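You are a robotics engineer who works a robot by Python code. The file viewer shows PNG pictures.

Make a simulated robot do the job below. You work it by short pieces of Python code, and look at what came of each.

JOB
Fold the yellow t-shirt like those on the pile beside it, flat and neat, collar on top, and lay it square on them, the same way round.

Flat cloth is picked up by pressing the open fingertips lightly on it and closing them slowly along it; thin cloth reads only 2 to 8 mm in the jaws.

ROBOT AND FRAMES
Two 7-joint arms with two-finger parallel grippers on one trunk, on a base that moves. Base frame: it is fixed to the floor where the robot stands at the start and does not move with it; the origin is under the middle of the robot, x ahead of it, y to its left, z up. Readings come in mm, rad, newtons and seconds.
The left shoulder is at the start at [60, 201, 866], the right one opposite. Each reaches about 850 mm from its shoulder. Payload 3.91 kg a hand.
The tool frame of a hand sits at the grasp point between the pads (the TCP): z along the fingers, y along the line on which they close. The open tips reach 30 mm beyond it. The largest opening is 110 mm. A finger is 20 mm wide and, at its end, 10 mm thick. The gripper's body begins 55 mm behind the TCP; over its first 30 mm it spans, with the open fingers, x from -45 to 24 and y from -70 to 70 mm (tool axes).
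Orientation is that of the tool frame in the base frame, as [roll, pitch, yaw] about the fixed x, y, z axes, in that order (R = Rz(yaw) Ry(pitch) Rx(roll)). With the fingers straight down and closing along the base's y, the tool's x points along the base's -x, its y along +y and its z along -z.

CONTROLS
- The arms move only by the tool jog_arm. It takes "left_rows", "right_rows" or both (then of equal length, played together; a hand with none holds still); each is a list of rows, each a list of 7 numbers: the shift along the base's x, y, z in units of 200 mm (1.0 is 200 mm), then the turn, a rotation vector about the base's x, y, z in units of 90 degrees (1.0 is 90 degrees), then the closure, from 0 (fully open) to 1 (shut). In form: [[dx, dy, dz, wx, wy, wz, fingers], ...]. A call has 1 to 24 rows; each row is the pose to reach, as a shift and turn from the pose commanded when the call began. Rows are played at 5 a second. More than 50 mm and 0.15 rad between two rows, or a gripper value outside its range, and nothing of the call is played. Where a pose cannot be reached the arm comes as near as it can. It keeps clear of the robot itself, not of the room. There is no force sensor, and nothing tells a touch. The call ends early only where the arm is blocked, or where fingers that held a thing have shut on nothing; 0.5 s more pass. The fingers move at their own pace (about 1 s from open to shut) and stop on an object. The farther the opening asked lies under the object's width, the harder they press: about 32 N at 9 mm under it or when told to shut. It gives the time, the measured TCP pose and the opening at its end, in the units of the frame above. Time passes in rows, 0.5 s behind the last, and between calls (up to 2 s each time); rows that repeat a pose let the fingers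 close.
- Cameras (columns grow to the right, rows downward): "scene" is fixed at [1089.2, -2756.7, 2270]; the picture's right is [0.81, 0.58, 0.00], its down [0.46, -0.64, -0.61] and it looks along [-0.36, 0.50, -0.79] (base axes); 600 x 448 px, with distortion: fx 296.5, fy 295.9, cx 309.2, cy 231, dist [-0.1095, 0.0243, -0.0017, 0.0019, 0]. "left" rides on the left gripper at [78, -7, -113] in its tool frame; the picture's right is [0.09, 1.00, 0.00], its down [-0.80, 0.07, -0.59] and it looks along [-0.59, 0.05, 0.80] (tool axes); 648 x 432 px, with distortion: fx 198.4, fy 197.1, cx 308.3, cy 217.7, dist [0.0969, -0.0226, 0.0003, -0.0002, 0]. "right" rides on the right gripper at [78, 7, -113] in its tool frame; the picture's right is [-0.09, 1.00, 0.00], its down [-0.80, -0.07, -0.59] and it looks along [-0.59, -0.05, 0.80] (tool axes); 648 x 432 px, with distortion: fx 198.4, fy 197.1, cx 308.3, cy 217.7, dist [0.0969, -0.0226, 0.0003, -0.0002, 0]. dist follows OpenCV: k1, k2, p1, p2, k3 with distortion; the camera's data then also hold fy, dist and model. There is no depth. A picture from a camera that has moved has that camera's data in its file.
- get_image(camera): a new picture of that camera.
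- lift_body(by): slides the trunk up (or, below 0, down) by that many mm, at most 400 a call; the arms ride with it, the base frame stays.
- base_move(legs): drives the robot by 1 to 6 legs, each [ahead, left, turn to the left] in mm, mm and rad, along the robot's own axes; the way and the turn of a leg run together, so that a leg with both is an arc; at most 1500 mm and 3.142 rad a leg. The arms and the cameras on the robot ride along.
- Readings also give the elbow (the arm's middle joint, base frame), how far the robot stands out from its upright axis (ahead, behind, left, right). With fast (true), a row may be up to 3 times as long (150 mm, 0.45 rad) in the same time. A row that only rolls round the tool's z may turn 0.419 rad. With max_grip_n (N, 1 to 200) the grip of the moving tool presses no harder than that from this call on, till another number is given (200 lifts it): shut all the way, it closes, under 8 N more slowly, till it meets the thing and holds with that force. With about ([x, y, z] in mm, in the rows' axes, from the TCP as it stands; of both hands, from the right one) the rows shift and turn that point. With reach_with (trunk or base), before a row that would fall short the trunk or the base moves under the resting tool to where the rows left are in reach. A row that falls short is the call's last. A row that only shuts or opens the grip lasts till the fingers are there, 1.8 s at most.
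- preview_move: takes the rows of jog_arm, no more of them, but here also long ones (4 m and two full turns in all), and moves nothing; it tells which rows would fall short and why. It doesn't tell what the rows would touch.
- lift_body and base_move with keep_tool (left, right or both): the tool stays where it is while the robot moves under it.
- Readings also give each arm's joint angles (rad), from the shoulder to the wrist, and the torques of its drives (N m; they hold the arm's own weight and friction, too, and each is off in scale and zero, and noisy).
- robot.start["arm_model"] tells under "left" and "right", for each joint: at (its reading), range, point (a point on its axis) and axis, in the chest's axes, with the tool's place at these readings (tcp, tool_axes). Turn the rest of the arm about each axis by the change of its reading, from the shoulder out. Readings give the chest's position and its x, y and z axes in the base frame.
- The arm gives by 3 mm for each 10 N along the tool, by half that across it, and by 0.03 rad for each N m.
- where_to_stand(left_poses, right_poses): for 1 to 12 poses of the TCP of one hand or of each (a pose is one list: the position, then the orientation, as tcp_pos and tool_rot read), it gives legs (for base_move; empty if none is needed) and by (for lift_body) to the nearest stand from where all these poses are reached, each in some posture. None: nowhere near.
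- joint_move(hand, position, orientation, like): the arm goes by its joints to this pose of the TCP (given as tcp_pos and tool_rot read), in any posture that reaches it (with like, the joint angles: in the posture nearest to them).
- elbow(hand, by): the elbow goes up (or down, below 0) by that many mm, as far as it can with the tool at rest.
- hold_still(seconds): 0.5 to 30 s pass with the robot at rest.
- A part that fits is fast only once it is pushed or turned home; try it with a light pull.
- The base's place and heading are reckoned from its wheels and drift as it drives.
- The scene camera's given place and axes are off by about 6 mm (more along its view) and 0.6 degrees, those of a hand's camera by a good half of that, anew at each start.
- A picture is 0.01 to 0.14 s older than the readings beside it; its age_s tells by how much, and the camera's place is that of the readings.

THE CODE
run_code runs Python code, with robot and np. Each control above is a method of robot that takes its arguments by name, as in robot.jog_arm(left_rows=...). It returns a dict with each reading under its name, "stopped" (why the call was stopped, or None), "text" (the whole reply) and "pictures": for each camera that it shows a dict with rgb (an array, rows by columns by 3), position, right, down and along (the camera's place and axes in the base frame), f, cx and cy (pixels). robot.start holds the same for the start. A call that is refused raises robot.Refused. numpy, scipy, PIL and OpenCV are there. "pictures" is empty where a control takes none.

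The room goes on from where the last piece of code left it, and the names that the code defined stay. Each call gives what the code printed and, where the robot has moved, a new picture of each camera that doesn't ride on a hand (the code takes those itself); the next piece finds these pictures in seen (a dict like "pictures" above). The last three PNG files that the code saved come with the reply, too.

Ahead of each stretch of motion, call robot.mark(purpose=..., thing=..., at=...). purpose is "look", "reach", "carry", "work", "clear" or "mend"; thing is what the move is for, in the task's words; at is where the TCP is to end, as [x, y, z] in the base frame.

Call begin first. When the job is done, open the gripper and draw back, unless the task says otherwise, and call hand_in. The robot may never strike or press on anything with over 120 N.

Request:
begin()

```text
The code runs in /workdir/runs/start0.
t: 0.0
left_tcp_pos: [260.2, 362.1, 1101.0]
left_tool_rot: [3.142, -0.003, -3.142]
left_opening: 110.0
left_joint angles: [1.164, -0.37, 0.649, 1.342, -0.087, 1.92, -0.565]
left_joint torques: [-1.33, -2.9, 1.01, -3.77, -0.06, -0.01, -0.03]
left_elbow: [12.0, 204.0, 1201.0]
right_tcp_pos: [374.0, 50.5, 1087.9]
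right_tool_rot: [-3.142, 0.0, 3.14]
right_opening: 110.0
right_joint angles: [-0.735, 0.586, 0.311, 0.895, -0.38, 1.965, 0.925]
right_joint torques: [-5.67, -8.86, 1.53, -4.22, 0.36, 0.07, -0.15]
right_elbow: [199.0, -180.0, 1174.0]
trunk travel left (down, up): [-310.0, 280.0]
robot x, y, heading: [0.7, 1.5, 0.003]
stands out: [430.0, 290.0, 430.0, 300.0]
chest position: [0.9, 0.6, 866.1]
chest axes: [[1.0, 0.0, -0.0011], [0.0, 1.0, -0.0007], [0.0011, 0.0007, 1.0]]
at 0 s; pictures: scene
```

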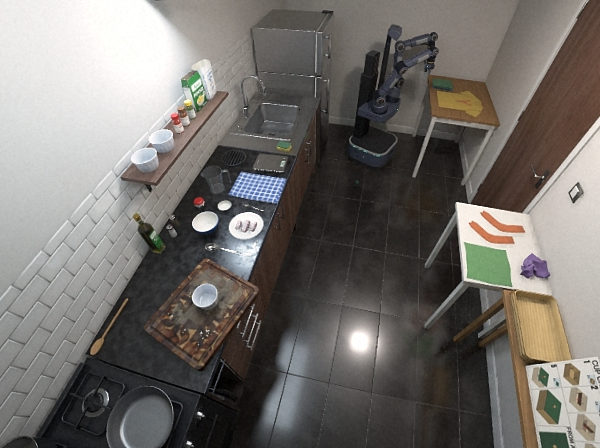

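```python
from PIL import Image
import cv2, json
print(robot.start.keys())
print(robot.start["arm_model"])
pics={}
for c in ["scene","left","right"]:
    r=robot.get_image(camera=c)
    p=r["pictures"][c]; pics[c]=p
    print(c,{k:v for k,v in p.items() if k!='rgb'})
im=Image.fromarray(pics["scene"]["rgb"]).crop((340,10,520,190)).resize((1080,1080),Image.BICUBIC); im.save("s.png")
for c in ["left","right"]:
    Image.fromarray(pics[c]["rgb"]).resize((1296,864),Image.BICUBIC).save(c+".png")
```

```text
dict_keys(['stopped', 'text', 't', 'left_tcp_pos', 'left_tool_rot', 'left_opening', 'left_joint angles', 'left_joint torques', 'left_elbow', 'right_tcp_pos', 'right_tool_rot', 'right_opening', 'right_joint angles', 'right_joint torques', 'right_elbow', 'trunk travel left (down, up)', 'robot x, y, heading', 'stands out', 'chest position', 'chest axes', 'pictures', 'arm_model'])
{'left': {'at': [1.16361, -0.36966, 0.64874, 1.34233, -0.08779, 1.91916, -0.56549], 'range': [[-2.25147, 2.25147], [-1.46608, 2.05949], [-2.56563, 2.56563], [0.03491, 2.6529], [-2.86234, 2.86234], [-2.00713, 2.00713], [-3.00197, 3.00197]], 'point': [[59.2, 145.7, -150.8], [59.1, 200.8, 0.4], [44.4, 201.6, 100.8], [10.3, 203.3, 334.9], [89.6, 253.6, 368.9], [258.1, 360.3, 441.2], [258.0, 360.4, 371.2]], 'axis': [[-0.001, 0.3422, 0.9396], [-0.9181, 0.3721, -0.1365], [0.1441, -0.0075, -0.9895], [-0.5086, 0.8572, -0.0805], [-0.7942, -0.5032, -0.3407], [-0.5358, 0.8444, 0.0018], [0.0016, -0.0012, 1.0]], 'slides': [False, False, False, False, False, False, False], 'tcp': [257.8, 360.6, 236.2], 'tool_axes': [[-1.0, 0.0001, 0.0016], [0.0001, 1.0, 0.0012], [-0.0016, 0.0012, -1.0]]}, 'right': {'at': [-0.73426, 0.5873, 0.30997, 0.89553, -0.38066, 1.96489, 0.92433], 'range': [[-2.25147, 2.25147], [-1.46608, 2.05949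], [-2.56563, 2.56563], [0.03491, 2.6529], [-2.86234, 2.86234], [-2.00713, 2.00713], [-3.00197, 3.00197]], 'point': [[59.2, -146.7, -151.0], [59.1, -202.0, 0.1], [100.7, -195.7, 92.4], [197.7, -180.8, 307.7], [253.3, -107.3, 346.1], [371.3, 48.8, 427.9], [371.4, 48.9, 357.9]], 'axis': [[0.001, 0.3436, -0.9391], [-0.6704, 0.6971, 0.2543], [0.4103, 0.0627, 0.9098], [-0.827, 0.446, 0.3422], [0.5564, 0.7361, 0.3854], [-0.7976, 0.6032, -0.0007], [0.0015, 0.0008, -1.0]], 'slides': [False, False, False, False, False, False, False], 'tcp': [371.6, 49.0, 222.9], 'tool_axes': [[-1.0, 0.0011, -0.0015], [0.0011, 1.0, 0.0008], [0.0015, 0.0008, -1.0]]}}
scene {'position': array([ 1089.2, -2756.7,  2270. ]), 'right': array([0.8133, 0.5819, 0.    ]), 'down': array([ 0.4596, -0.6424, -0.6133]), 'along': array([-0.3569,  0.4988, -0.7899]), 'f': 296.5, 'cx': 309.2, 'cy': 231.0, 'fy': 295.9, 'dist': array([-0.1095,  0.0243, -0.0017,  0.0019,  0.    ]), 'model': 'radial', 'age_s': 0.105}
left {'position': array([ 181.3,  354.6, 1214.8]), 'right': array([-0.0875,  0.9961,  0.0012]), 'down': array([0.8041, 0.07  , 0.5904]), 'along': array([ 0.5881,  0.0526, -0.8072]), 'f': 198.4, 'cx': 308.3, 'cy': 217.7, 'fy': 197.1, 'dist': array([ 0.0969, -0.0226,  0.0003, -0.0002,  0.    ]), 'model': 'radial', 'age_s': 0.088}
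right {'position': array([ 294.1,   56.7, 1200.6]), 'right': array([8.94e-02, 9.96e-01, 2.00e-04]), 'down': array([ 0.8022, -0.0721,  0.5929]), 'along': array([ 0.5905, -0.0529, -0.8053]), 'f': 198.4, 'cx': 308.3, 'cy': 217.7, 'fy': 197.1, 'dist': array([ 0.0969, -0.0226,  0.0003, -0.0002,  0.    ]), 'model': 'radial', 'age_s': 0.096}
at 0 s; pictures: s.png, left.png, right.png
```

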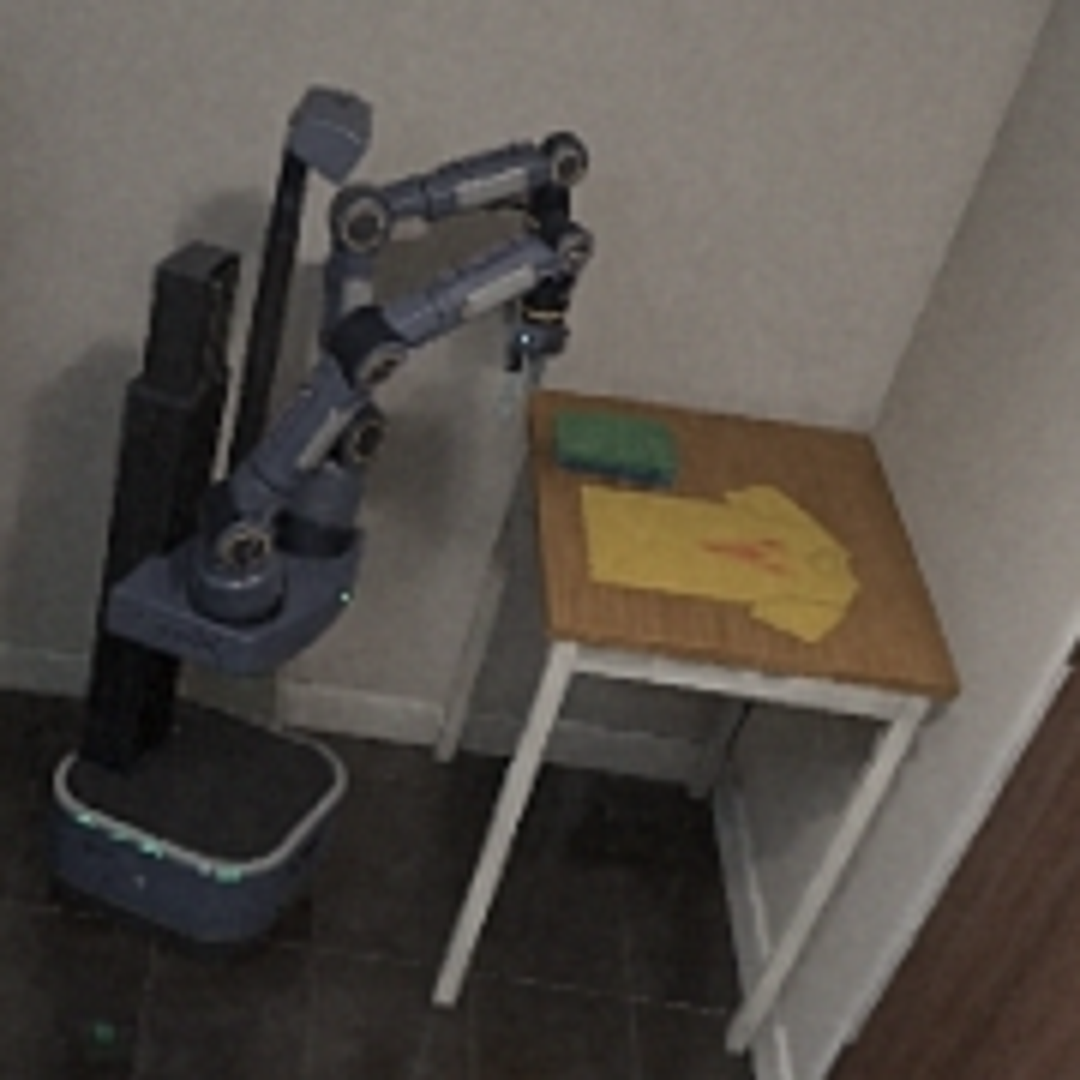

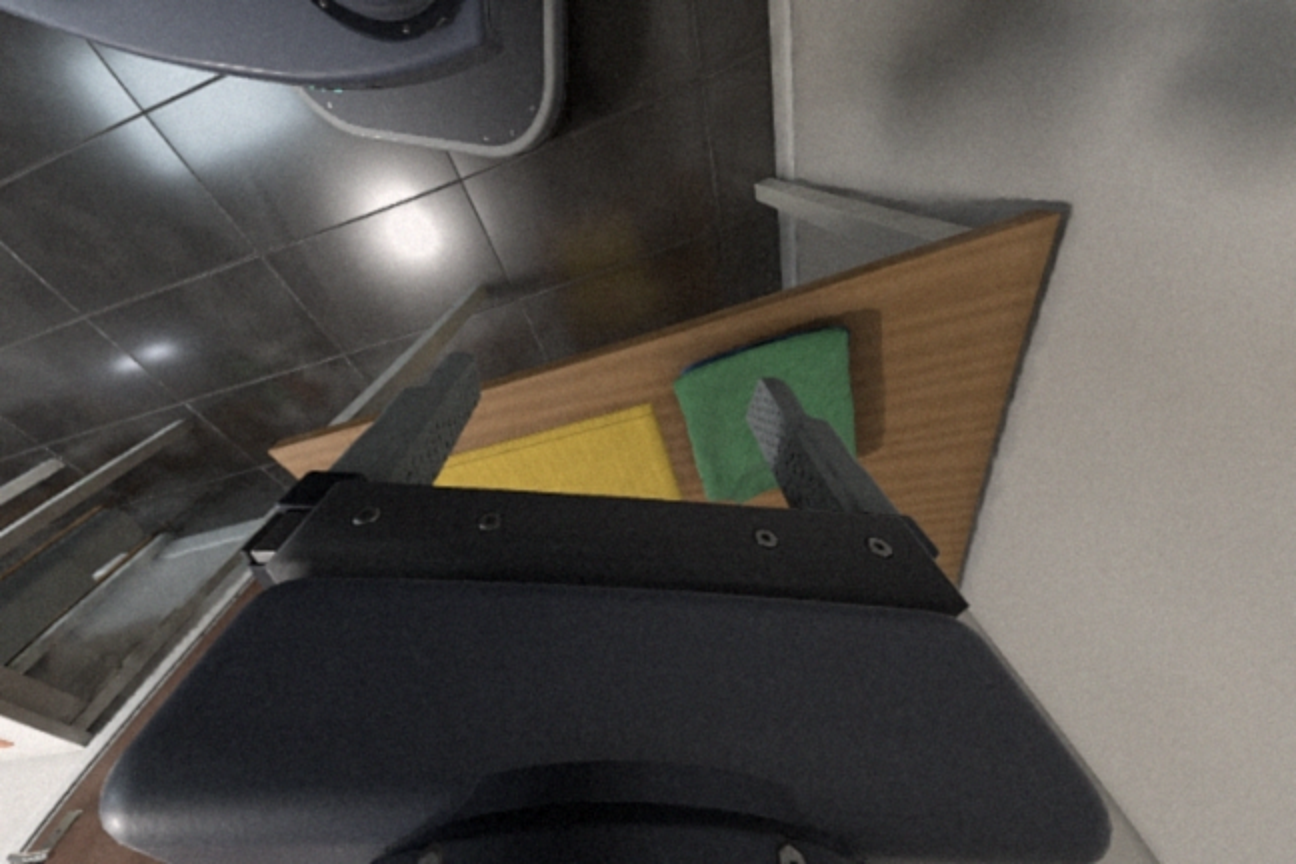

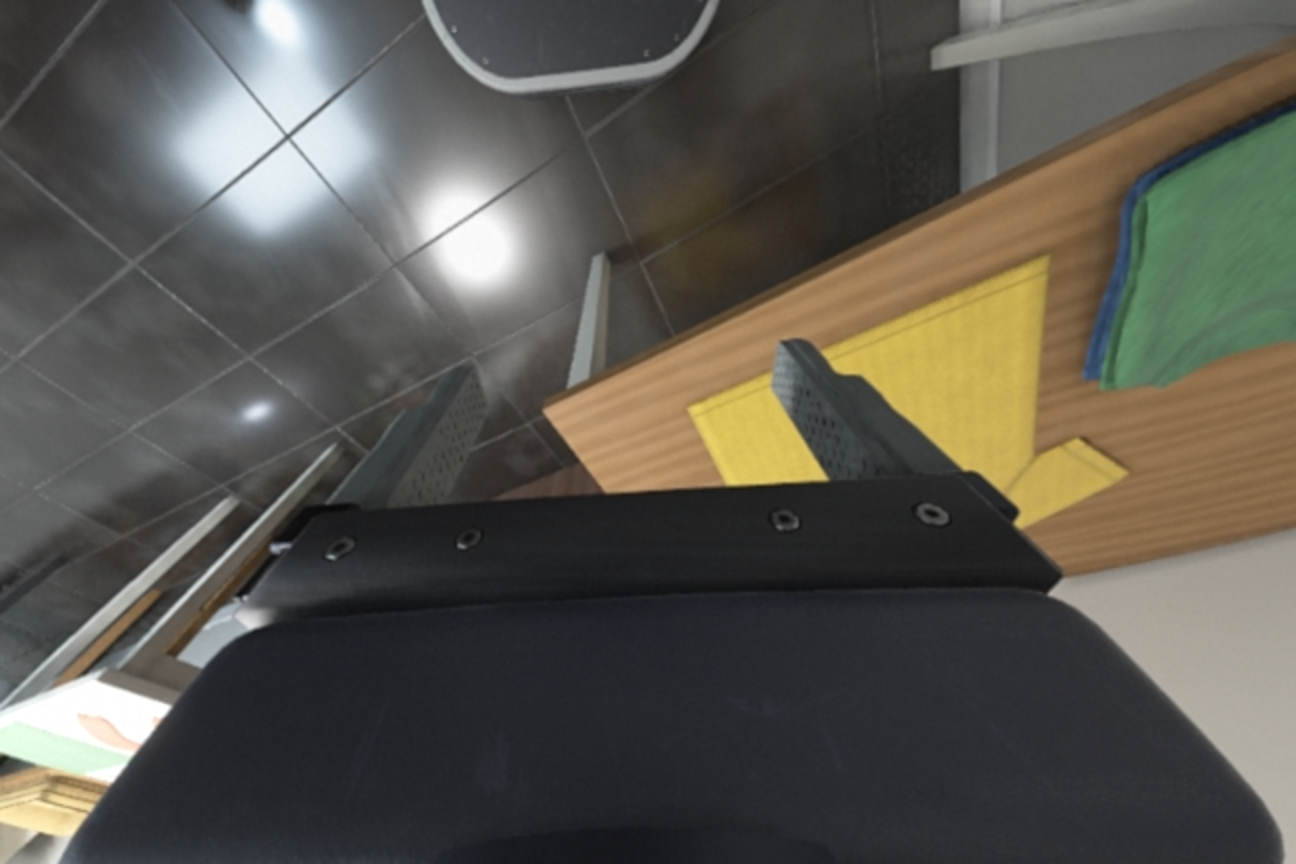

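```python
from scipy.spatial.transform import Rotation as Rot
def K_(p): return np.array([[p['f'],0,p['cx']],[0,p.get('fy',p['f']),p['cy']],[0,0,1.]])
def Rc(p):
    M=np.array([p['right'],p['down'],p['along']],float)
    U,S,Vt=np.linalg.svd(M); return U@Vt
def ray(p,u,v):
    n=cv2.undistortPointsIter(np.array([[[u,v]]],float),K_(p),np.array(p['dist'],float),None,None,(cv2.TERM_CRITERIA_COUNT|cv2.TERM_CRITERIA_EPS,100,1e-9))[0,0]
    d=Rc(p).T@np.array([n[0],n[1],1.]); return np.array(p['position'],float),d/np.linalg.norm(d)
def onz(p,u,v,z):
    o,d=ray(p,u,v); return o+d*(z-o[2])/d[2]
def proj(p,P):
    P=np.asarray(P,float).reshape(-1,3); q=(P-p['position'])@Rc(p).T
    x=q[:,0]/q[:,2]; y=q[:,1]/q[:,2]; k1,k2,p1,p2,k3=p['dist']; r2=x*x+y*y
    g=1+k1*r2+k2*r2*r2+k3*r2**3
    xd=x*g+2*p1*x*y+p2*(r2+2*x*x); yd=y*g+p1*(r2+2*y*y)+2*p2*x*y
    uv=np.stack([p['f']*xd+p['cx'],p['fy']*yd+p['cy']],1)
    uv[(q[:,2]<=1)|(r2>4.5)]=-1000
    return uv
def tri(obs):
    A=np.zeros((3,3));b=np.zeros(3);rs=[]
    for p,u,v in obs:
        o,d=ray(p,u,v);M=np.eye(3)-np.outer(d,d);A+=M;b+=M@o;rs.append((o,M))
    X=np.linalg.solve(A,b); return X,[round(float(np.linalg.norm(M@(X-o))),1) for o,M in rs]
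L,R,S=pics['left'],pics['right'],pics['scene']
def s2(u,v): return (340+(u+.5)/6-.5,10+(v+.5)/6-.5)
def h2(u,v): return ((u+.5)/2-.5,(v+.5)/2-.5)
print('hem L',tri([(L,*h2(650,405)),(R,*h2(1049,255))]), tri([(L,*h2(650,405)),(R,*h2(1049,255)),(S,*s2(583,487))]))
print('table corner R',tri([(L,*h2(270,452)),(R,*h2(544,409))]),tri([(L,*h2(270,452)),(R,*h2(544,409)),(S,*s2(553,637))]))
print('hem R',tri([(R,*h2(688,408)),(S,*s2(590,580))]))
print('table L',tri([(L,*h2(1062,212)),(S,*s2(530,392))]))
print('pile',tri([(L,*h2(675,383)),(R,*h2(1140,200))]))
```

```text
hem L (array([419.96622517, 414.11745039, 817.0119511 ]), [2.5, 2.5]) (array([427.03845739, 418.33293101, 819.77953783]), [6.1, 10.8, 16.8])
table corner R (array([543.73710586, -52.26124247, 799.27071152]), [2.8, 2.8]) (array([551.84040954, -51.47174739, 798.7425929 ]), [4.3, 9.6, 13.8])
hem R (array([551.17991439, 119.50094131, 820.40214564]), [9.5, 9.5])
table L (array([218.53692756, 728.44880152, 824.58335098]), [11.6, 11.6])
pile (array([377.88681559, 433.6759531 , 840.98491541]), [0.7, 0.7])
at 0 s; pictures: none, as the robot has not moved
```

```python
def ortho(p,z,x0=100,x1=1200,y0=-150,y1=1100,s=1.0,grid=100):
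    # up = +x, left = +y
    xs=np.arange(x1,x0,-1/s); ys=np.arange(y1,y0,-1/s)
    X,Y=np.meshgrid(xs,ys,indexing='ij')
    uv=proj(p,np.stack([X,Y,np.full_like(X,z)],-1)).reshape(*X.shape,2).astype(np.float32)
    im=cv2.remap(np.ascontiguousarray(p['rgb']),uv[...,0],uv[...,1],cv2.INTER_CUBIC)
    if grid:
        ov=im.copy()
        for x in np.arange(np.ceil(x0/grid)*grid,x1,grid):
            r=int((x1-x)*s); cv2.line(ov,(0,r),(im.shape[1],r),(255,255,255),1); cv2.putText(im,str(int(x)),(2,r-2),0,.45,(0,255,255),1);cv2.putText(ov,str(int(x)),(2,r-2),0,.45,(0,255,255),1)
        for y in np.arange(np.ceil(y0/grid)*grid,y1,grid):
            c=int((y1-y)*s); cv2.line(ov,(c,0),(c,im.shape[0]),(255,255,255),1); cv2.putText(im,str(int(y)),(c+2,12),0,.45,(0,255,255),1);cv2.putText(ov,str(int(y)),(c+2,12),0,.45,(0,255,255),1)
        im=cv2.addWeighted(im,.75,ov,.25,0)
    return im
for c in pics: Image.fromarray(ortho(pics[c],815,s=.9)).save(f"o_{c}.png")
```

```text
at 0 s; pictures: o_scene.png, o_left.png, o_right.png
```

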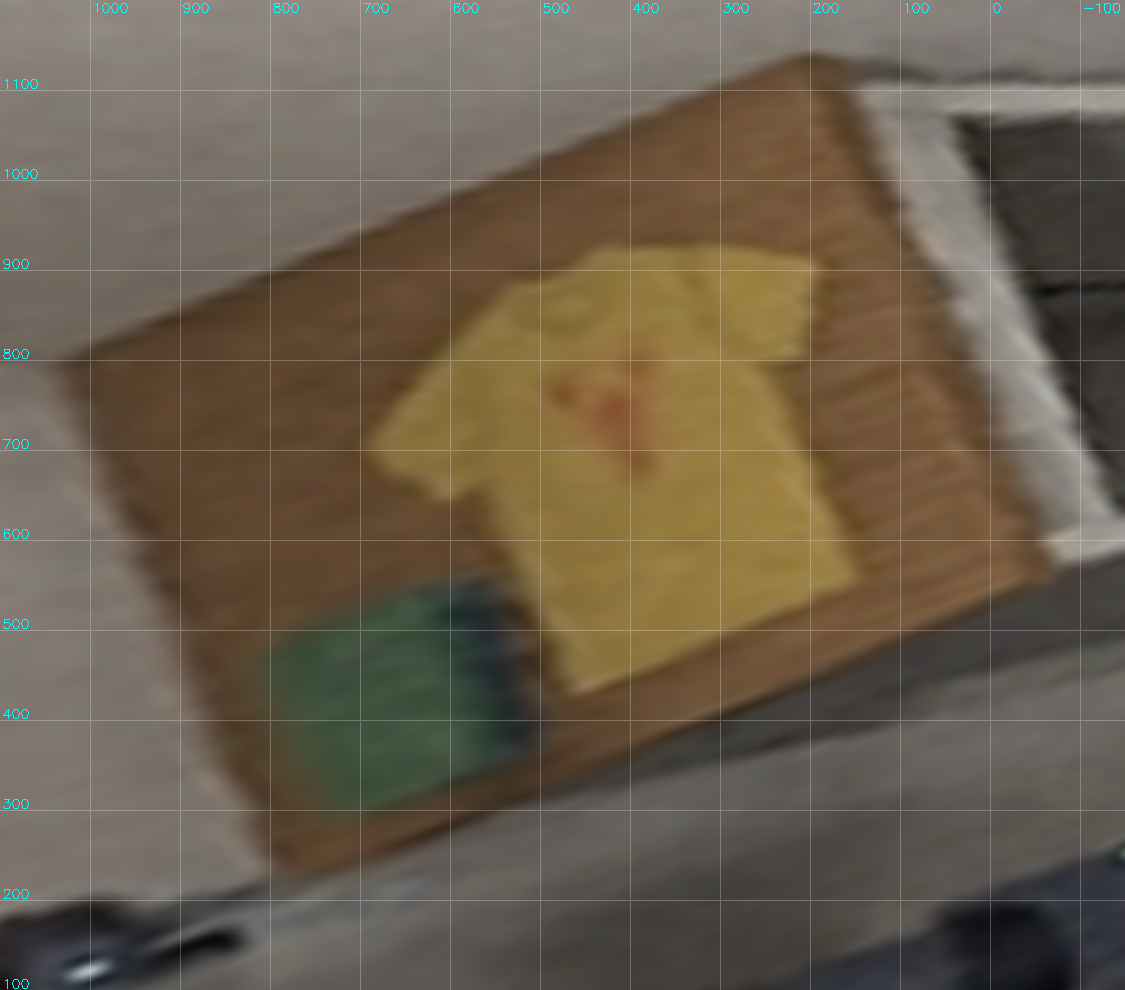

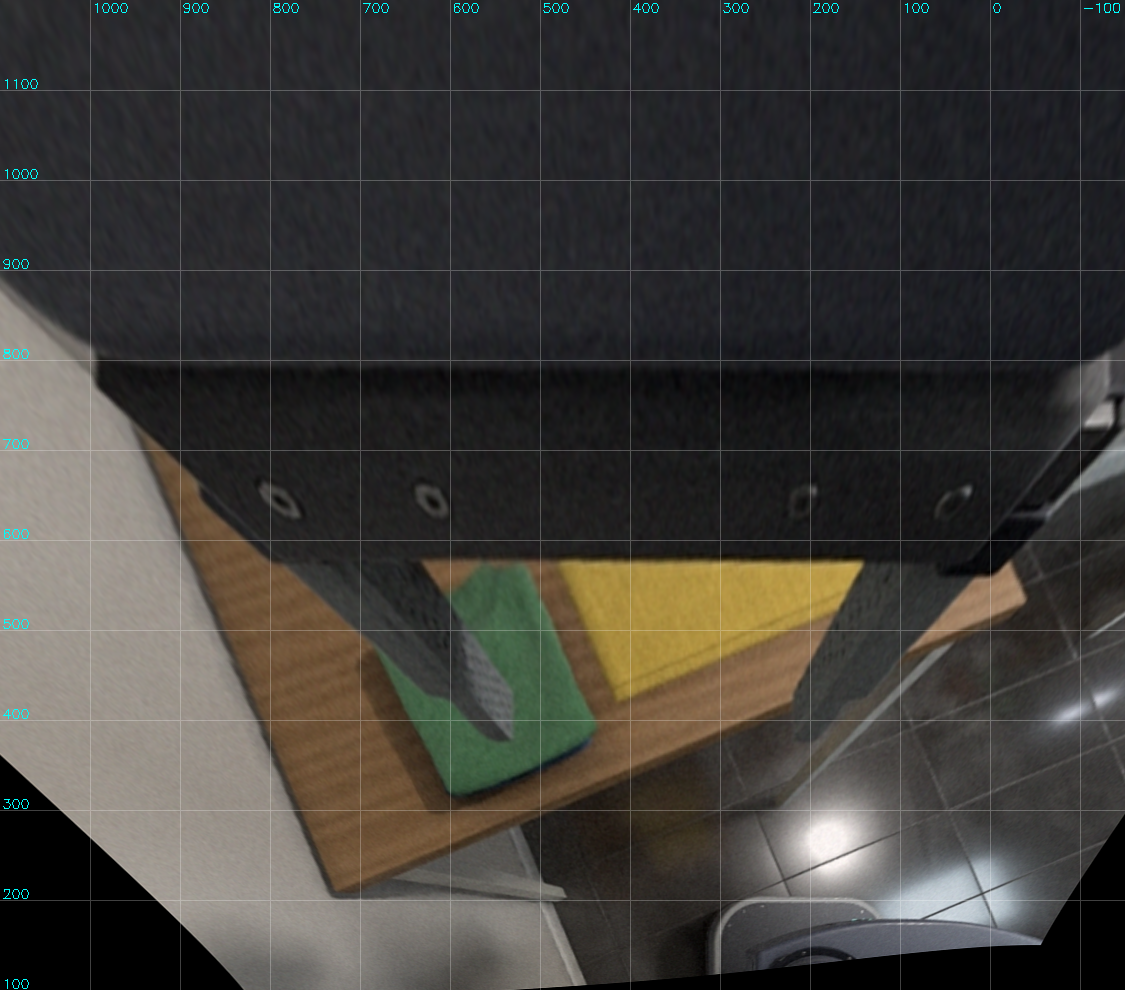

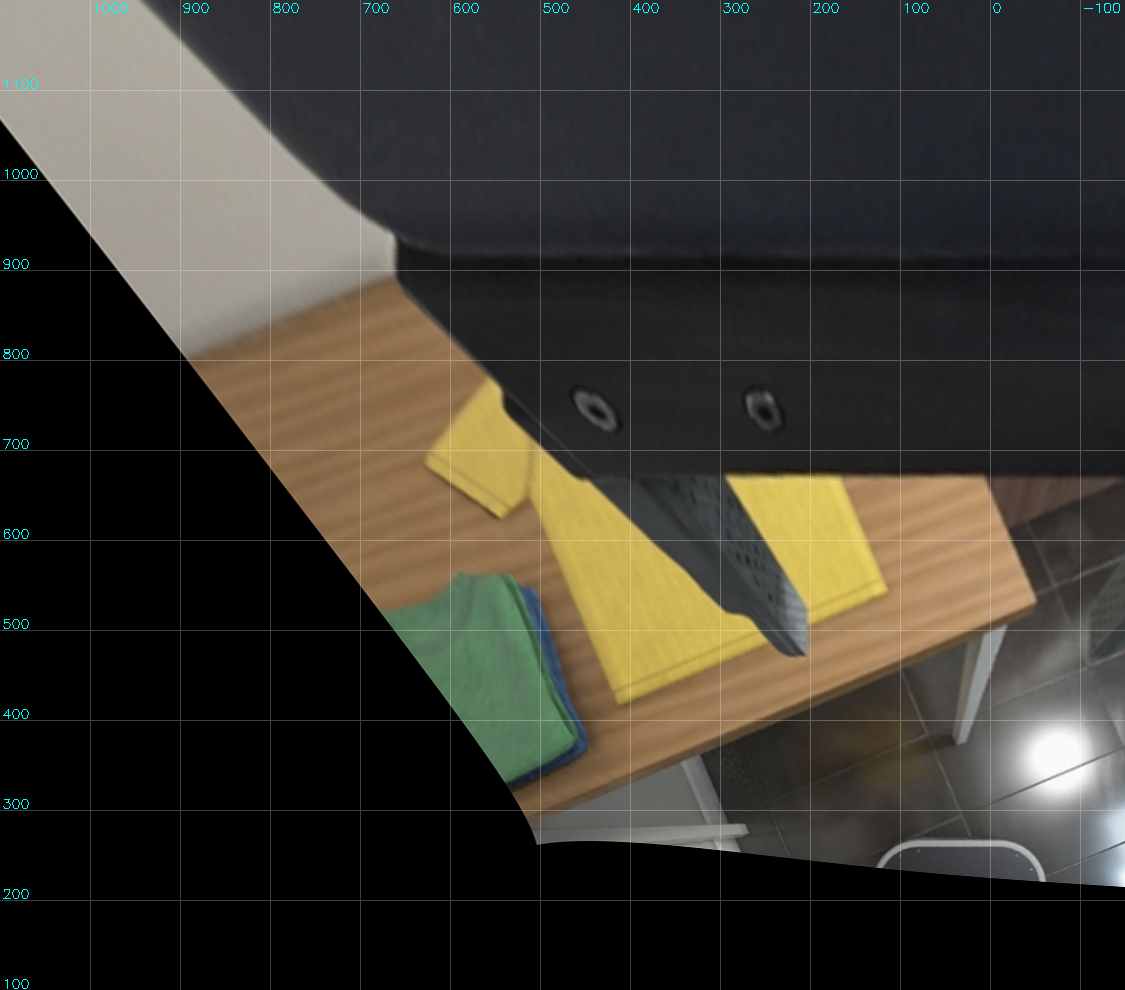

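```python
def avg(c,n=6):
    ps=[robot.get_image(camera=c)["pictures"][c] for _ in range(n)]
    p=dict(ps[-1]); p['rgb']=np.clip(np.mean([q['rgb'].astype(float) for q in ps],0)+.5,0,255).astype(np.uint8); return p
R0=avg('right');L0=avg('left');S0=avg('scene')
def enh(a,lo=1,hi=99.5):
    a=a.astype(float);l,h=np.percentile(a,[lo,hi]);return np.clip((a-l)/(h-l)*255,0,255).astype(np.uint8)
Image.fromarray(enh(R0['rgb'][30:220,520:648])).resize((128*6,190*6),Image.BICUBIC).save('a.png')
Image.fromarray(enh(L0['rgb'][150:265,325:445])).resize((120*8,115*8),Image.BICUBIC).save('b.png')
Image.fromarray(enh(S0['rgb'][70:125,425:495])).resize((70*16,55*16),Image.BICUBIC).save('c.png')
print('base front corners',tri([(L,*h2(520,148)),(R,*h2(690,55))]))
for z in (200,250,300): print(z,onz(R,*h2(570,88),z),onz(L,*h2(450,152),z),onz(L,*h2(562,60),z),onz(R,*h2(715,5),z),onz(R,*h2(425,5),z))
for z in (650,700,750): print(z,onz(L,*h2(330,88),z),onz(L,*h2(100,45),z),onz(L,*h2(495,55),z))
print('leg foot L',tri([(L,*h2(757,190)),(R,*h2(933,60))]))
print('leg foot R',tri([(L,*h2(485,287)),(R,*h2(600,255))]))
```

```text
base front corners (array([214.40765474, 181.44044209, 297.95367334]), [2.2, 2.2])
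200 [225.28690908 -23.60370757 200.        ] [241.87486351  24.66228043 200.        ] [ 89.06323514 248.31508848 200.        ] [149.83511432 233.45560284 200.        ] [ 109.79556021 -246.1227233   200.        ]
250 [228.72550047 -19.59092986 250.        ] [238.89029199  40.91857327 250.        ] [ 93.60781362 253.55183028 250.        ] [157.04403325 224.62312218 250.        ] [ 119.00525639 -230.99066637  250.        ]
300 [232.16409186 -15.57815215 300.        ] [235.90572047  57.17486612 300.        ] [ 98.1523921  258.78857208 300.        ] [164.25295219 215.79064153 300.        ] [ 128.21495256 -215.85860943  300.        ]
650 [176.59005135  60.57757664 650.        ] [ 167.99364792 -145.58794373  650.        ] [133.26290425 229.39807757 650.        ]
700 [177.00700856  86.60647389 700.        ] [ 169.17161818 -101.30784956  700.        ] [137.51548001 240.48181716 700.        ]
750 [177.42396577 112.63537115 750.        ] [170.34958844 -57.02775539 750.        ] [141.76805576 251.56555676 750.        ]
leg foot L (array([255.25285961, 705.36543133,  41.40737528]), [3.3, 3.3])
leg foot R (array([562.68707009, -11.99965431, -37.77322548]), [9.0, 9.0])
at 0 s; pictures: a.png, b.png, c.png
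```

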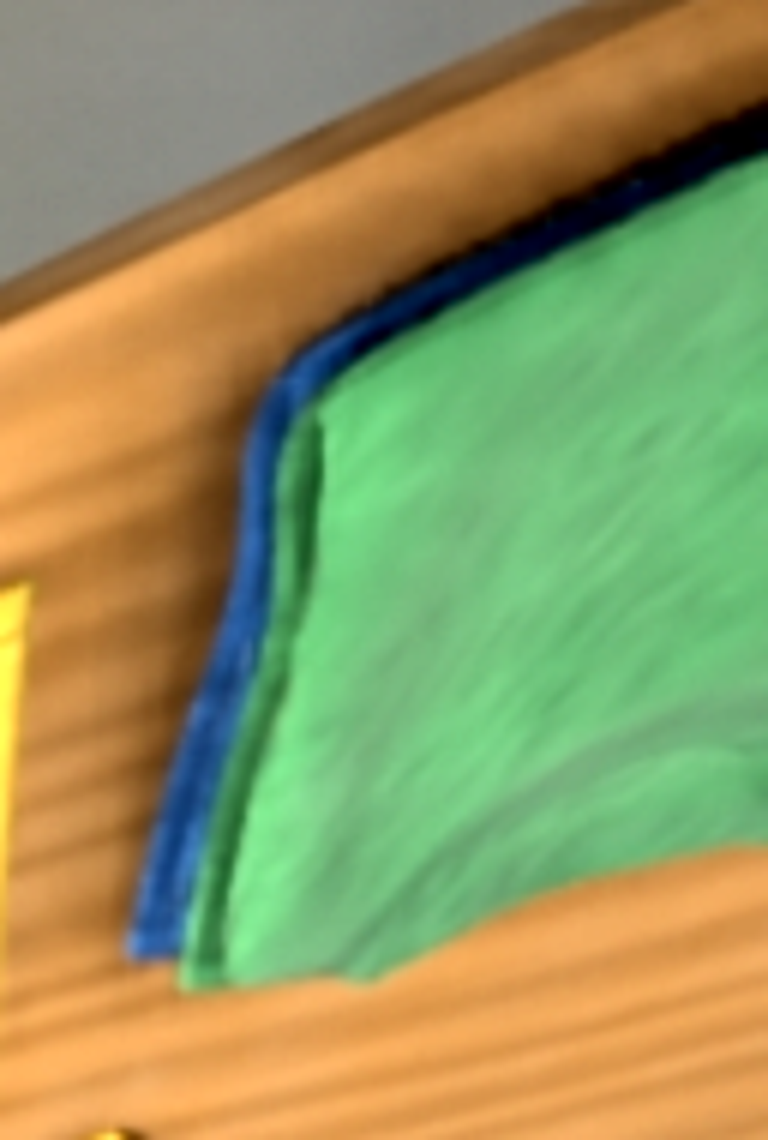

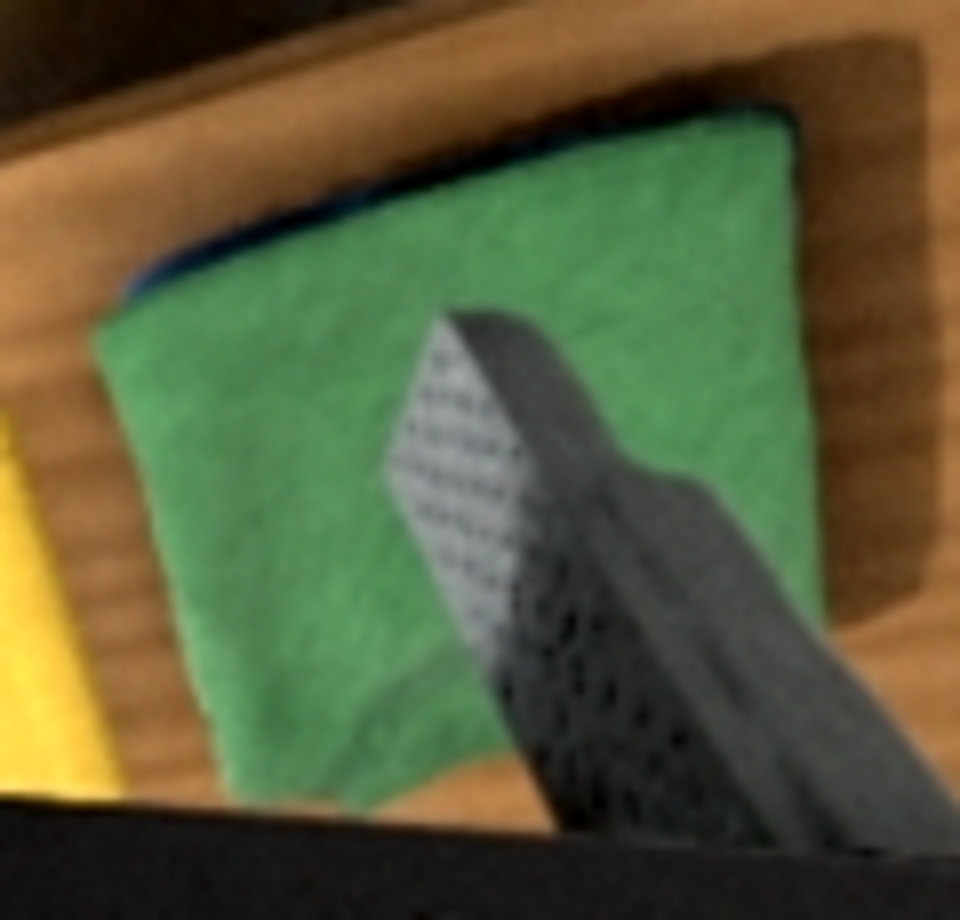

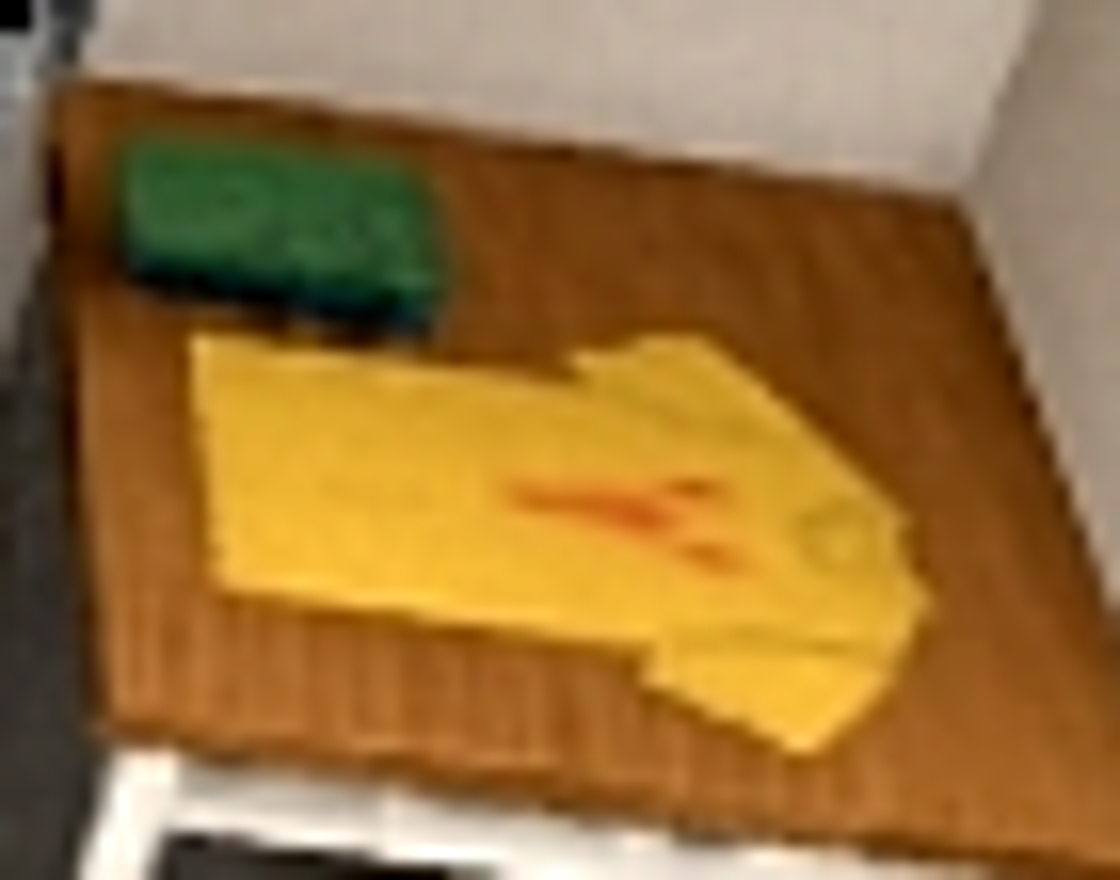

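```python
TH=np.deg2rad(22.7)
def W(u,v,z=0): return np.array([u*np.cos(TH)-v*np.sin(TH),u*np.sin(TH)+v*np.cos(TH),z])
def T(P): P=np.asarray(P,float); return np.array([P[0]*np.cos(TH)+P[1]*np.sin(TH),-P[0]*np.sin(TH)+P[1]*np.cos(TH),P[2]])
g=W(250,85)[:2]; h=TH/2
leg=np.array([[np.cos(h),np.sin(h)],[-np.sin(h),np.cos(h)]])@g/(np.sin(h)/h)
print(leg)
robot.mark(purpose="reach",thing="yellow t-shirt",at=[float(x) for x in W(624,135,1268)])
r=robot.base_move(legs=[[float(leg[0]),float(leg[1]),float(TH-0.003)]]); print(r['text'])
R1=avg('right');L1=avg('left')
Image.fromarray(R1['rgb']).resize((1296,864),Image.BICUBIC).save('a.png')
Image.fromarray(L1['rgb']).resize((1296,864),Image.BICUBIC).save('b.png')
print(T([*r['robot x, y, heading'][:2],0]))
```

```text
[229.88321747 133.40895321]
t: 2.2
left_tcp_pos: [300.1, 608.9, 1101.2]
left_tool_rot: [-3.142, -0.005, -2.751]
left_opening: 110.0
left_joint angles: [1.164, -0.367, 0.653, 1.339, -0.089, 1.922, -0.564]
left_joint torques: [-1.12, -2.72, 1.04, -3.92, -0.06, 0.01, -0.03]
left_elbow: [130.0, 369.0, 1201.0]
right_tcp_pos: [523.5, 364.1, 1088.0]
right_tool_rot: [-3.14, -0.002, -2.752]
right_opening: 110.0
right_joint angles: [-0.735, 0.59, 0.311, 0.892, -0.38, 1.967, 0.925]
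right_joint torques: [-5.09, -9.1, 1.89, -4.33, 0.3, 0.07, -0.26]
right_elbow: [450.0, 85.0, 1174.0]
trunk travel left (down, up): [-310.0, 280.0]
robot x, y, heading: [196.3, 171.9, 0.387]
stands out: [430.0, 290.0, 430.0, 300.0]
chest position: [197.6, 175.6, 866.1]
chest axes: [[0.9246, 0.3809, -0.0012], [-0.3809, 0.9246, -0.0008], [0.0008, 0.0012, 1.0]]
[247.43147564  82.83094147   0.        ]
at 2 s; pictures: scene, a.png, b.png
```

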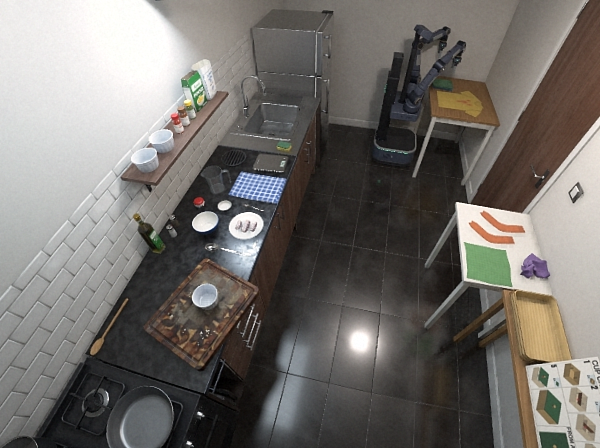

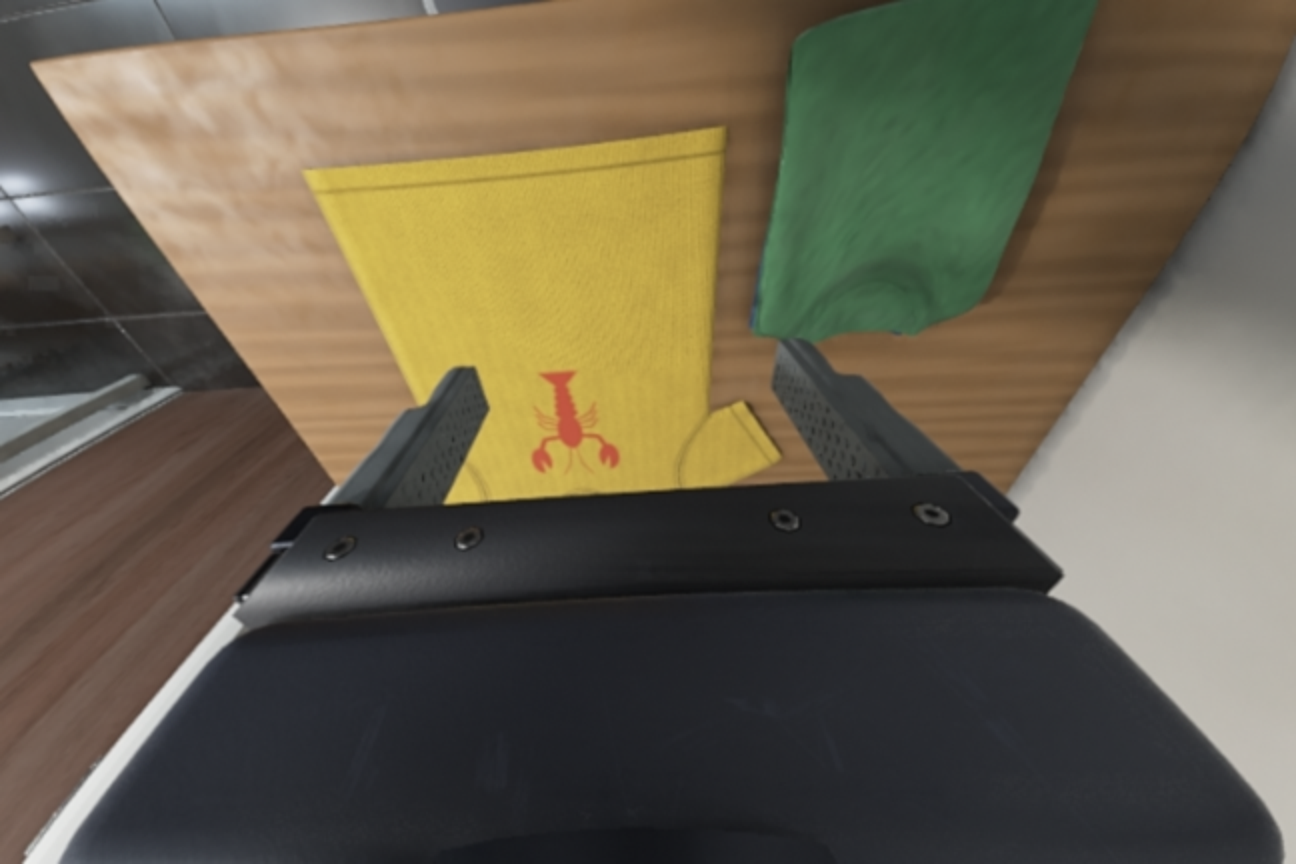

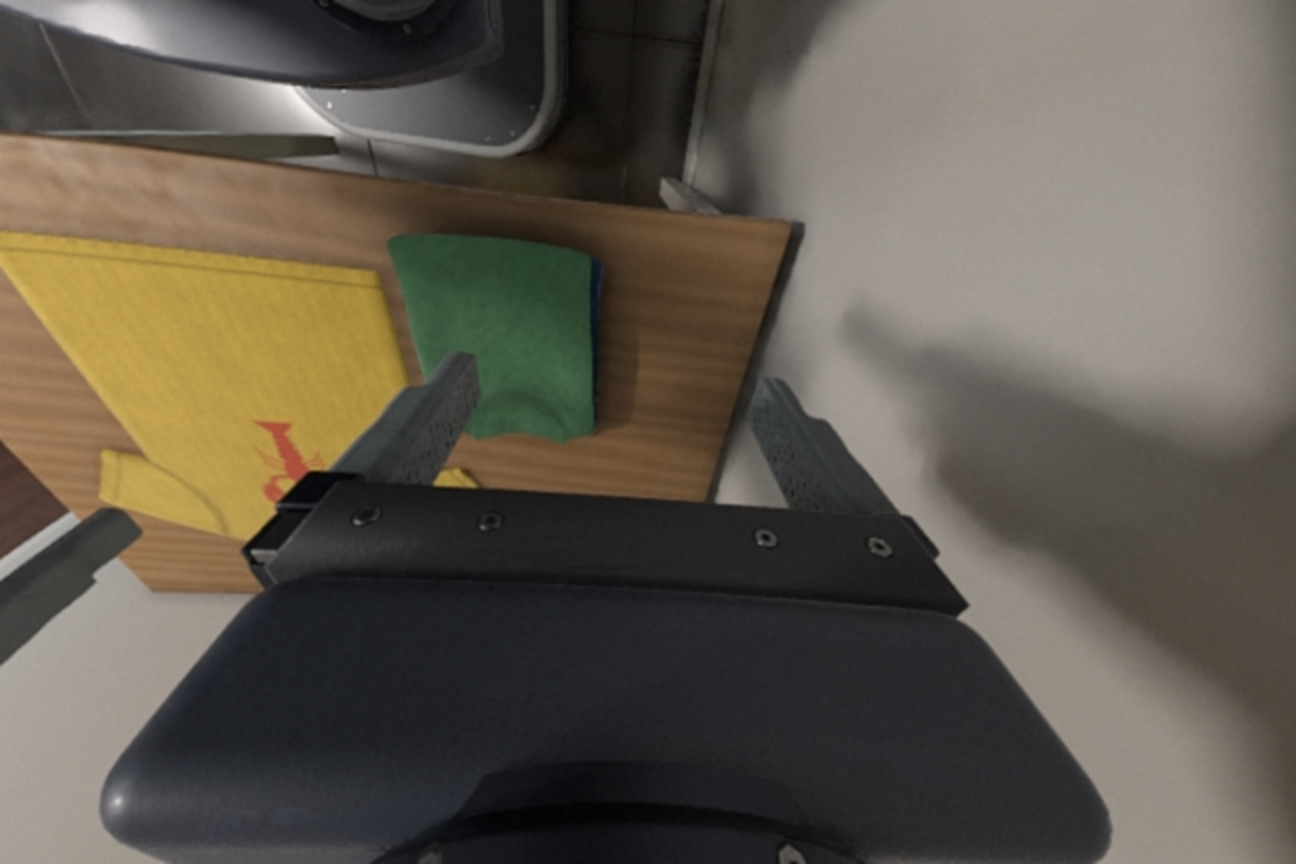

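```python
robot.mark(purpose="reach",thing="yellow t-shirt",at=[523.5,364.1,1268.])
r=robot.lift_body(by=180); print(r['text'])
R2=avg('right');L2=avg('left')
def orthoT(p,z,u0=450,u1=1100,v0=-280,v1=620,s=1.3,grid=50):
    us=np.arange(u1,u0,-1/s); vs=np.arange(v1,v0,-1/s)
    U,V=np.meshgrid(us,vs,indexing='ij')
    X=U*np.cos(TH)-V*np.sin(TH);Y=U*np.sin(TH)+V*np.cos(TH)
    uv=proj(p,np.stack([X,Y,np.full_like(X,z)],-1)).reshape(*X.shape,2).astype(np.float32)
    im=cv2.remap(np.ascontiguousarray(p['rgb']),uv[...,0],uv[...,1],cv2.INTER_CUBIC)
    if grid:
        ov=im.copy()
        for x in np.arange(np.ceil(u0/grid)*grid,u1,grid):
            r=int(round((u1-x)*s)); cv2.line(ov,(0,r),(im.shape[1],r),(255,255,255),1)
        for y in np.arange(np.ceil(v0/grid)*grid,v1,grid):
            c=int(round((v1-y)*s)); cv2.line(ov,(c,0),(c,im.shape[0]),(255,255,255),1)
        im=cv2.addWeighted(im,.8,ov,.2,0)
        for x in np.arange(np.ceil(u0/grid)*grid,u1,grid): cv2.putText(im,str(int(x)),(2,int((u1-x)*s)-2),0,.45,(0,255,255),1)
        for y in np.arange(np.ceil(v0/grid)*grid,v1,grid): cv2.putText(im,str(int(y)),(int((v1-y)*s)+2,12),0,.45,(0,255,255),1)
    return im
Image.fromarray(orthoT(R2,815)).save('a.png');Image.fromarray(orthoT(R1,815)).save('b.png');Image.fromarray(orthoT(L2,815)).save('c.png')
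```

```text
t: 5.0
left_tcp_pos: [300.2, 609.2, 1280.3]
left_tool_rot: [-3.14, -0.005, -2.751]
left_opening: 110.0
left_joint angles: [1.168, -0.368, 0.651, 1.342, -0.087, 1.918, -0.567]
left_joint torques: [-1.74, -3.29, 0.61, -3.96, 0.0, 0.06, -0.02]
left_elbow: [131.0, 368.0, 1381.0]
right_tcp_pos: [523.5, 364.1, 1267.5]
right_tool_rot: [-3.14, -0.002, -2.752]
right_opening: 110.0
right_joint angles: [-0.737, 0.588, 0.307, 0.895, -0.379, 1.965, 0.925]
right_joint torques: [-5.67, -8.65, 1.89, -4.66, 0.33, 0.15, -0.24]
right_elbow: [449.0, 84.0, 1354.0]
trunk travel left (down, up): [-490.0, 100.0]
robot x, y, heading: [196.4, 171.9, 0.387]
stands out: [430.0, 290.0, 430.0, 300.0]
chest position: [197.8, 175.8, 1046.0]
chest axes: [[0.9247, 0.3808, -0.0012], [-0.3808, 0.9247, -0.0008], [0.0008, 0.0011, 1.0]]
at 5 s; pictures: scene, a.png, b.png, c.png
```

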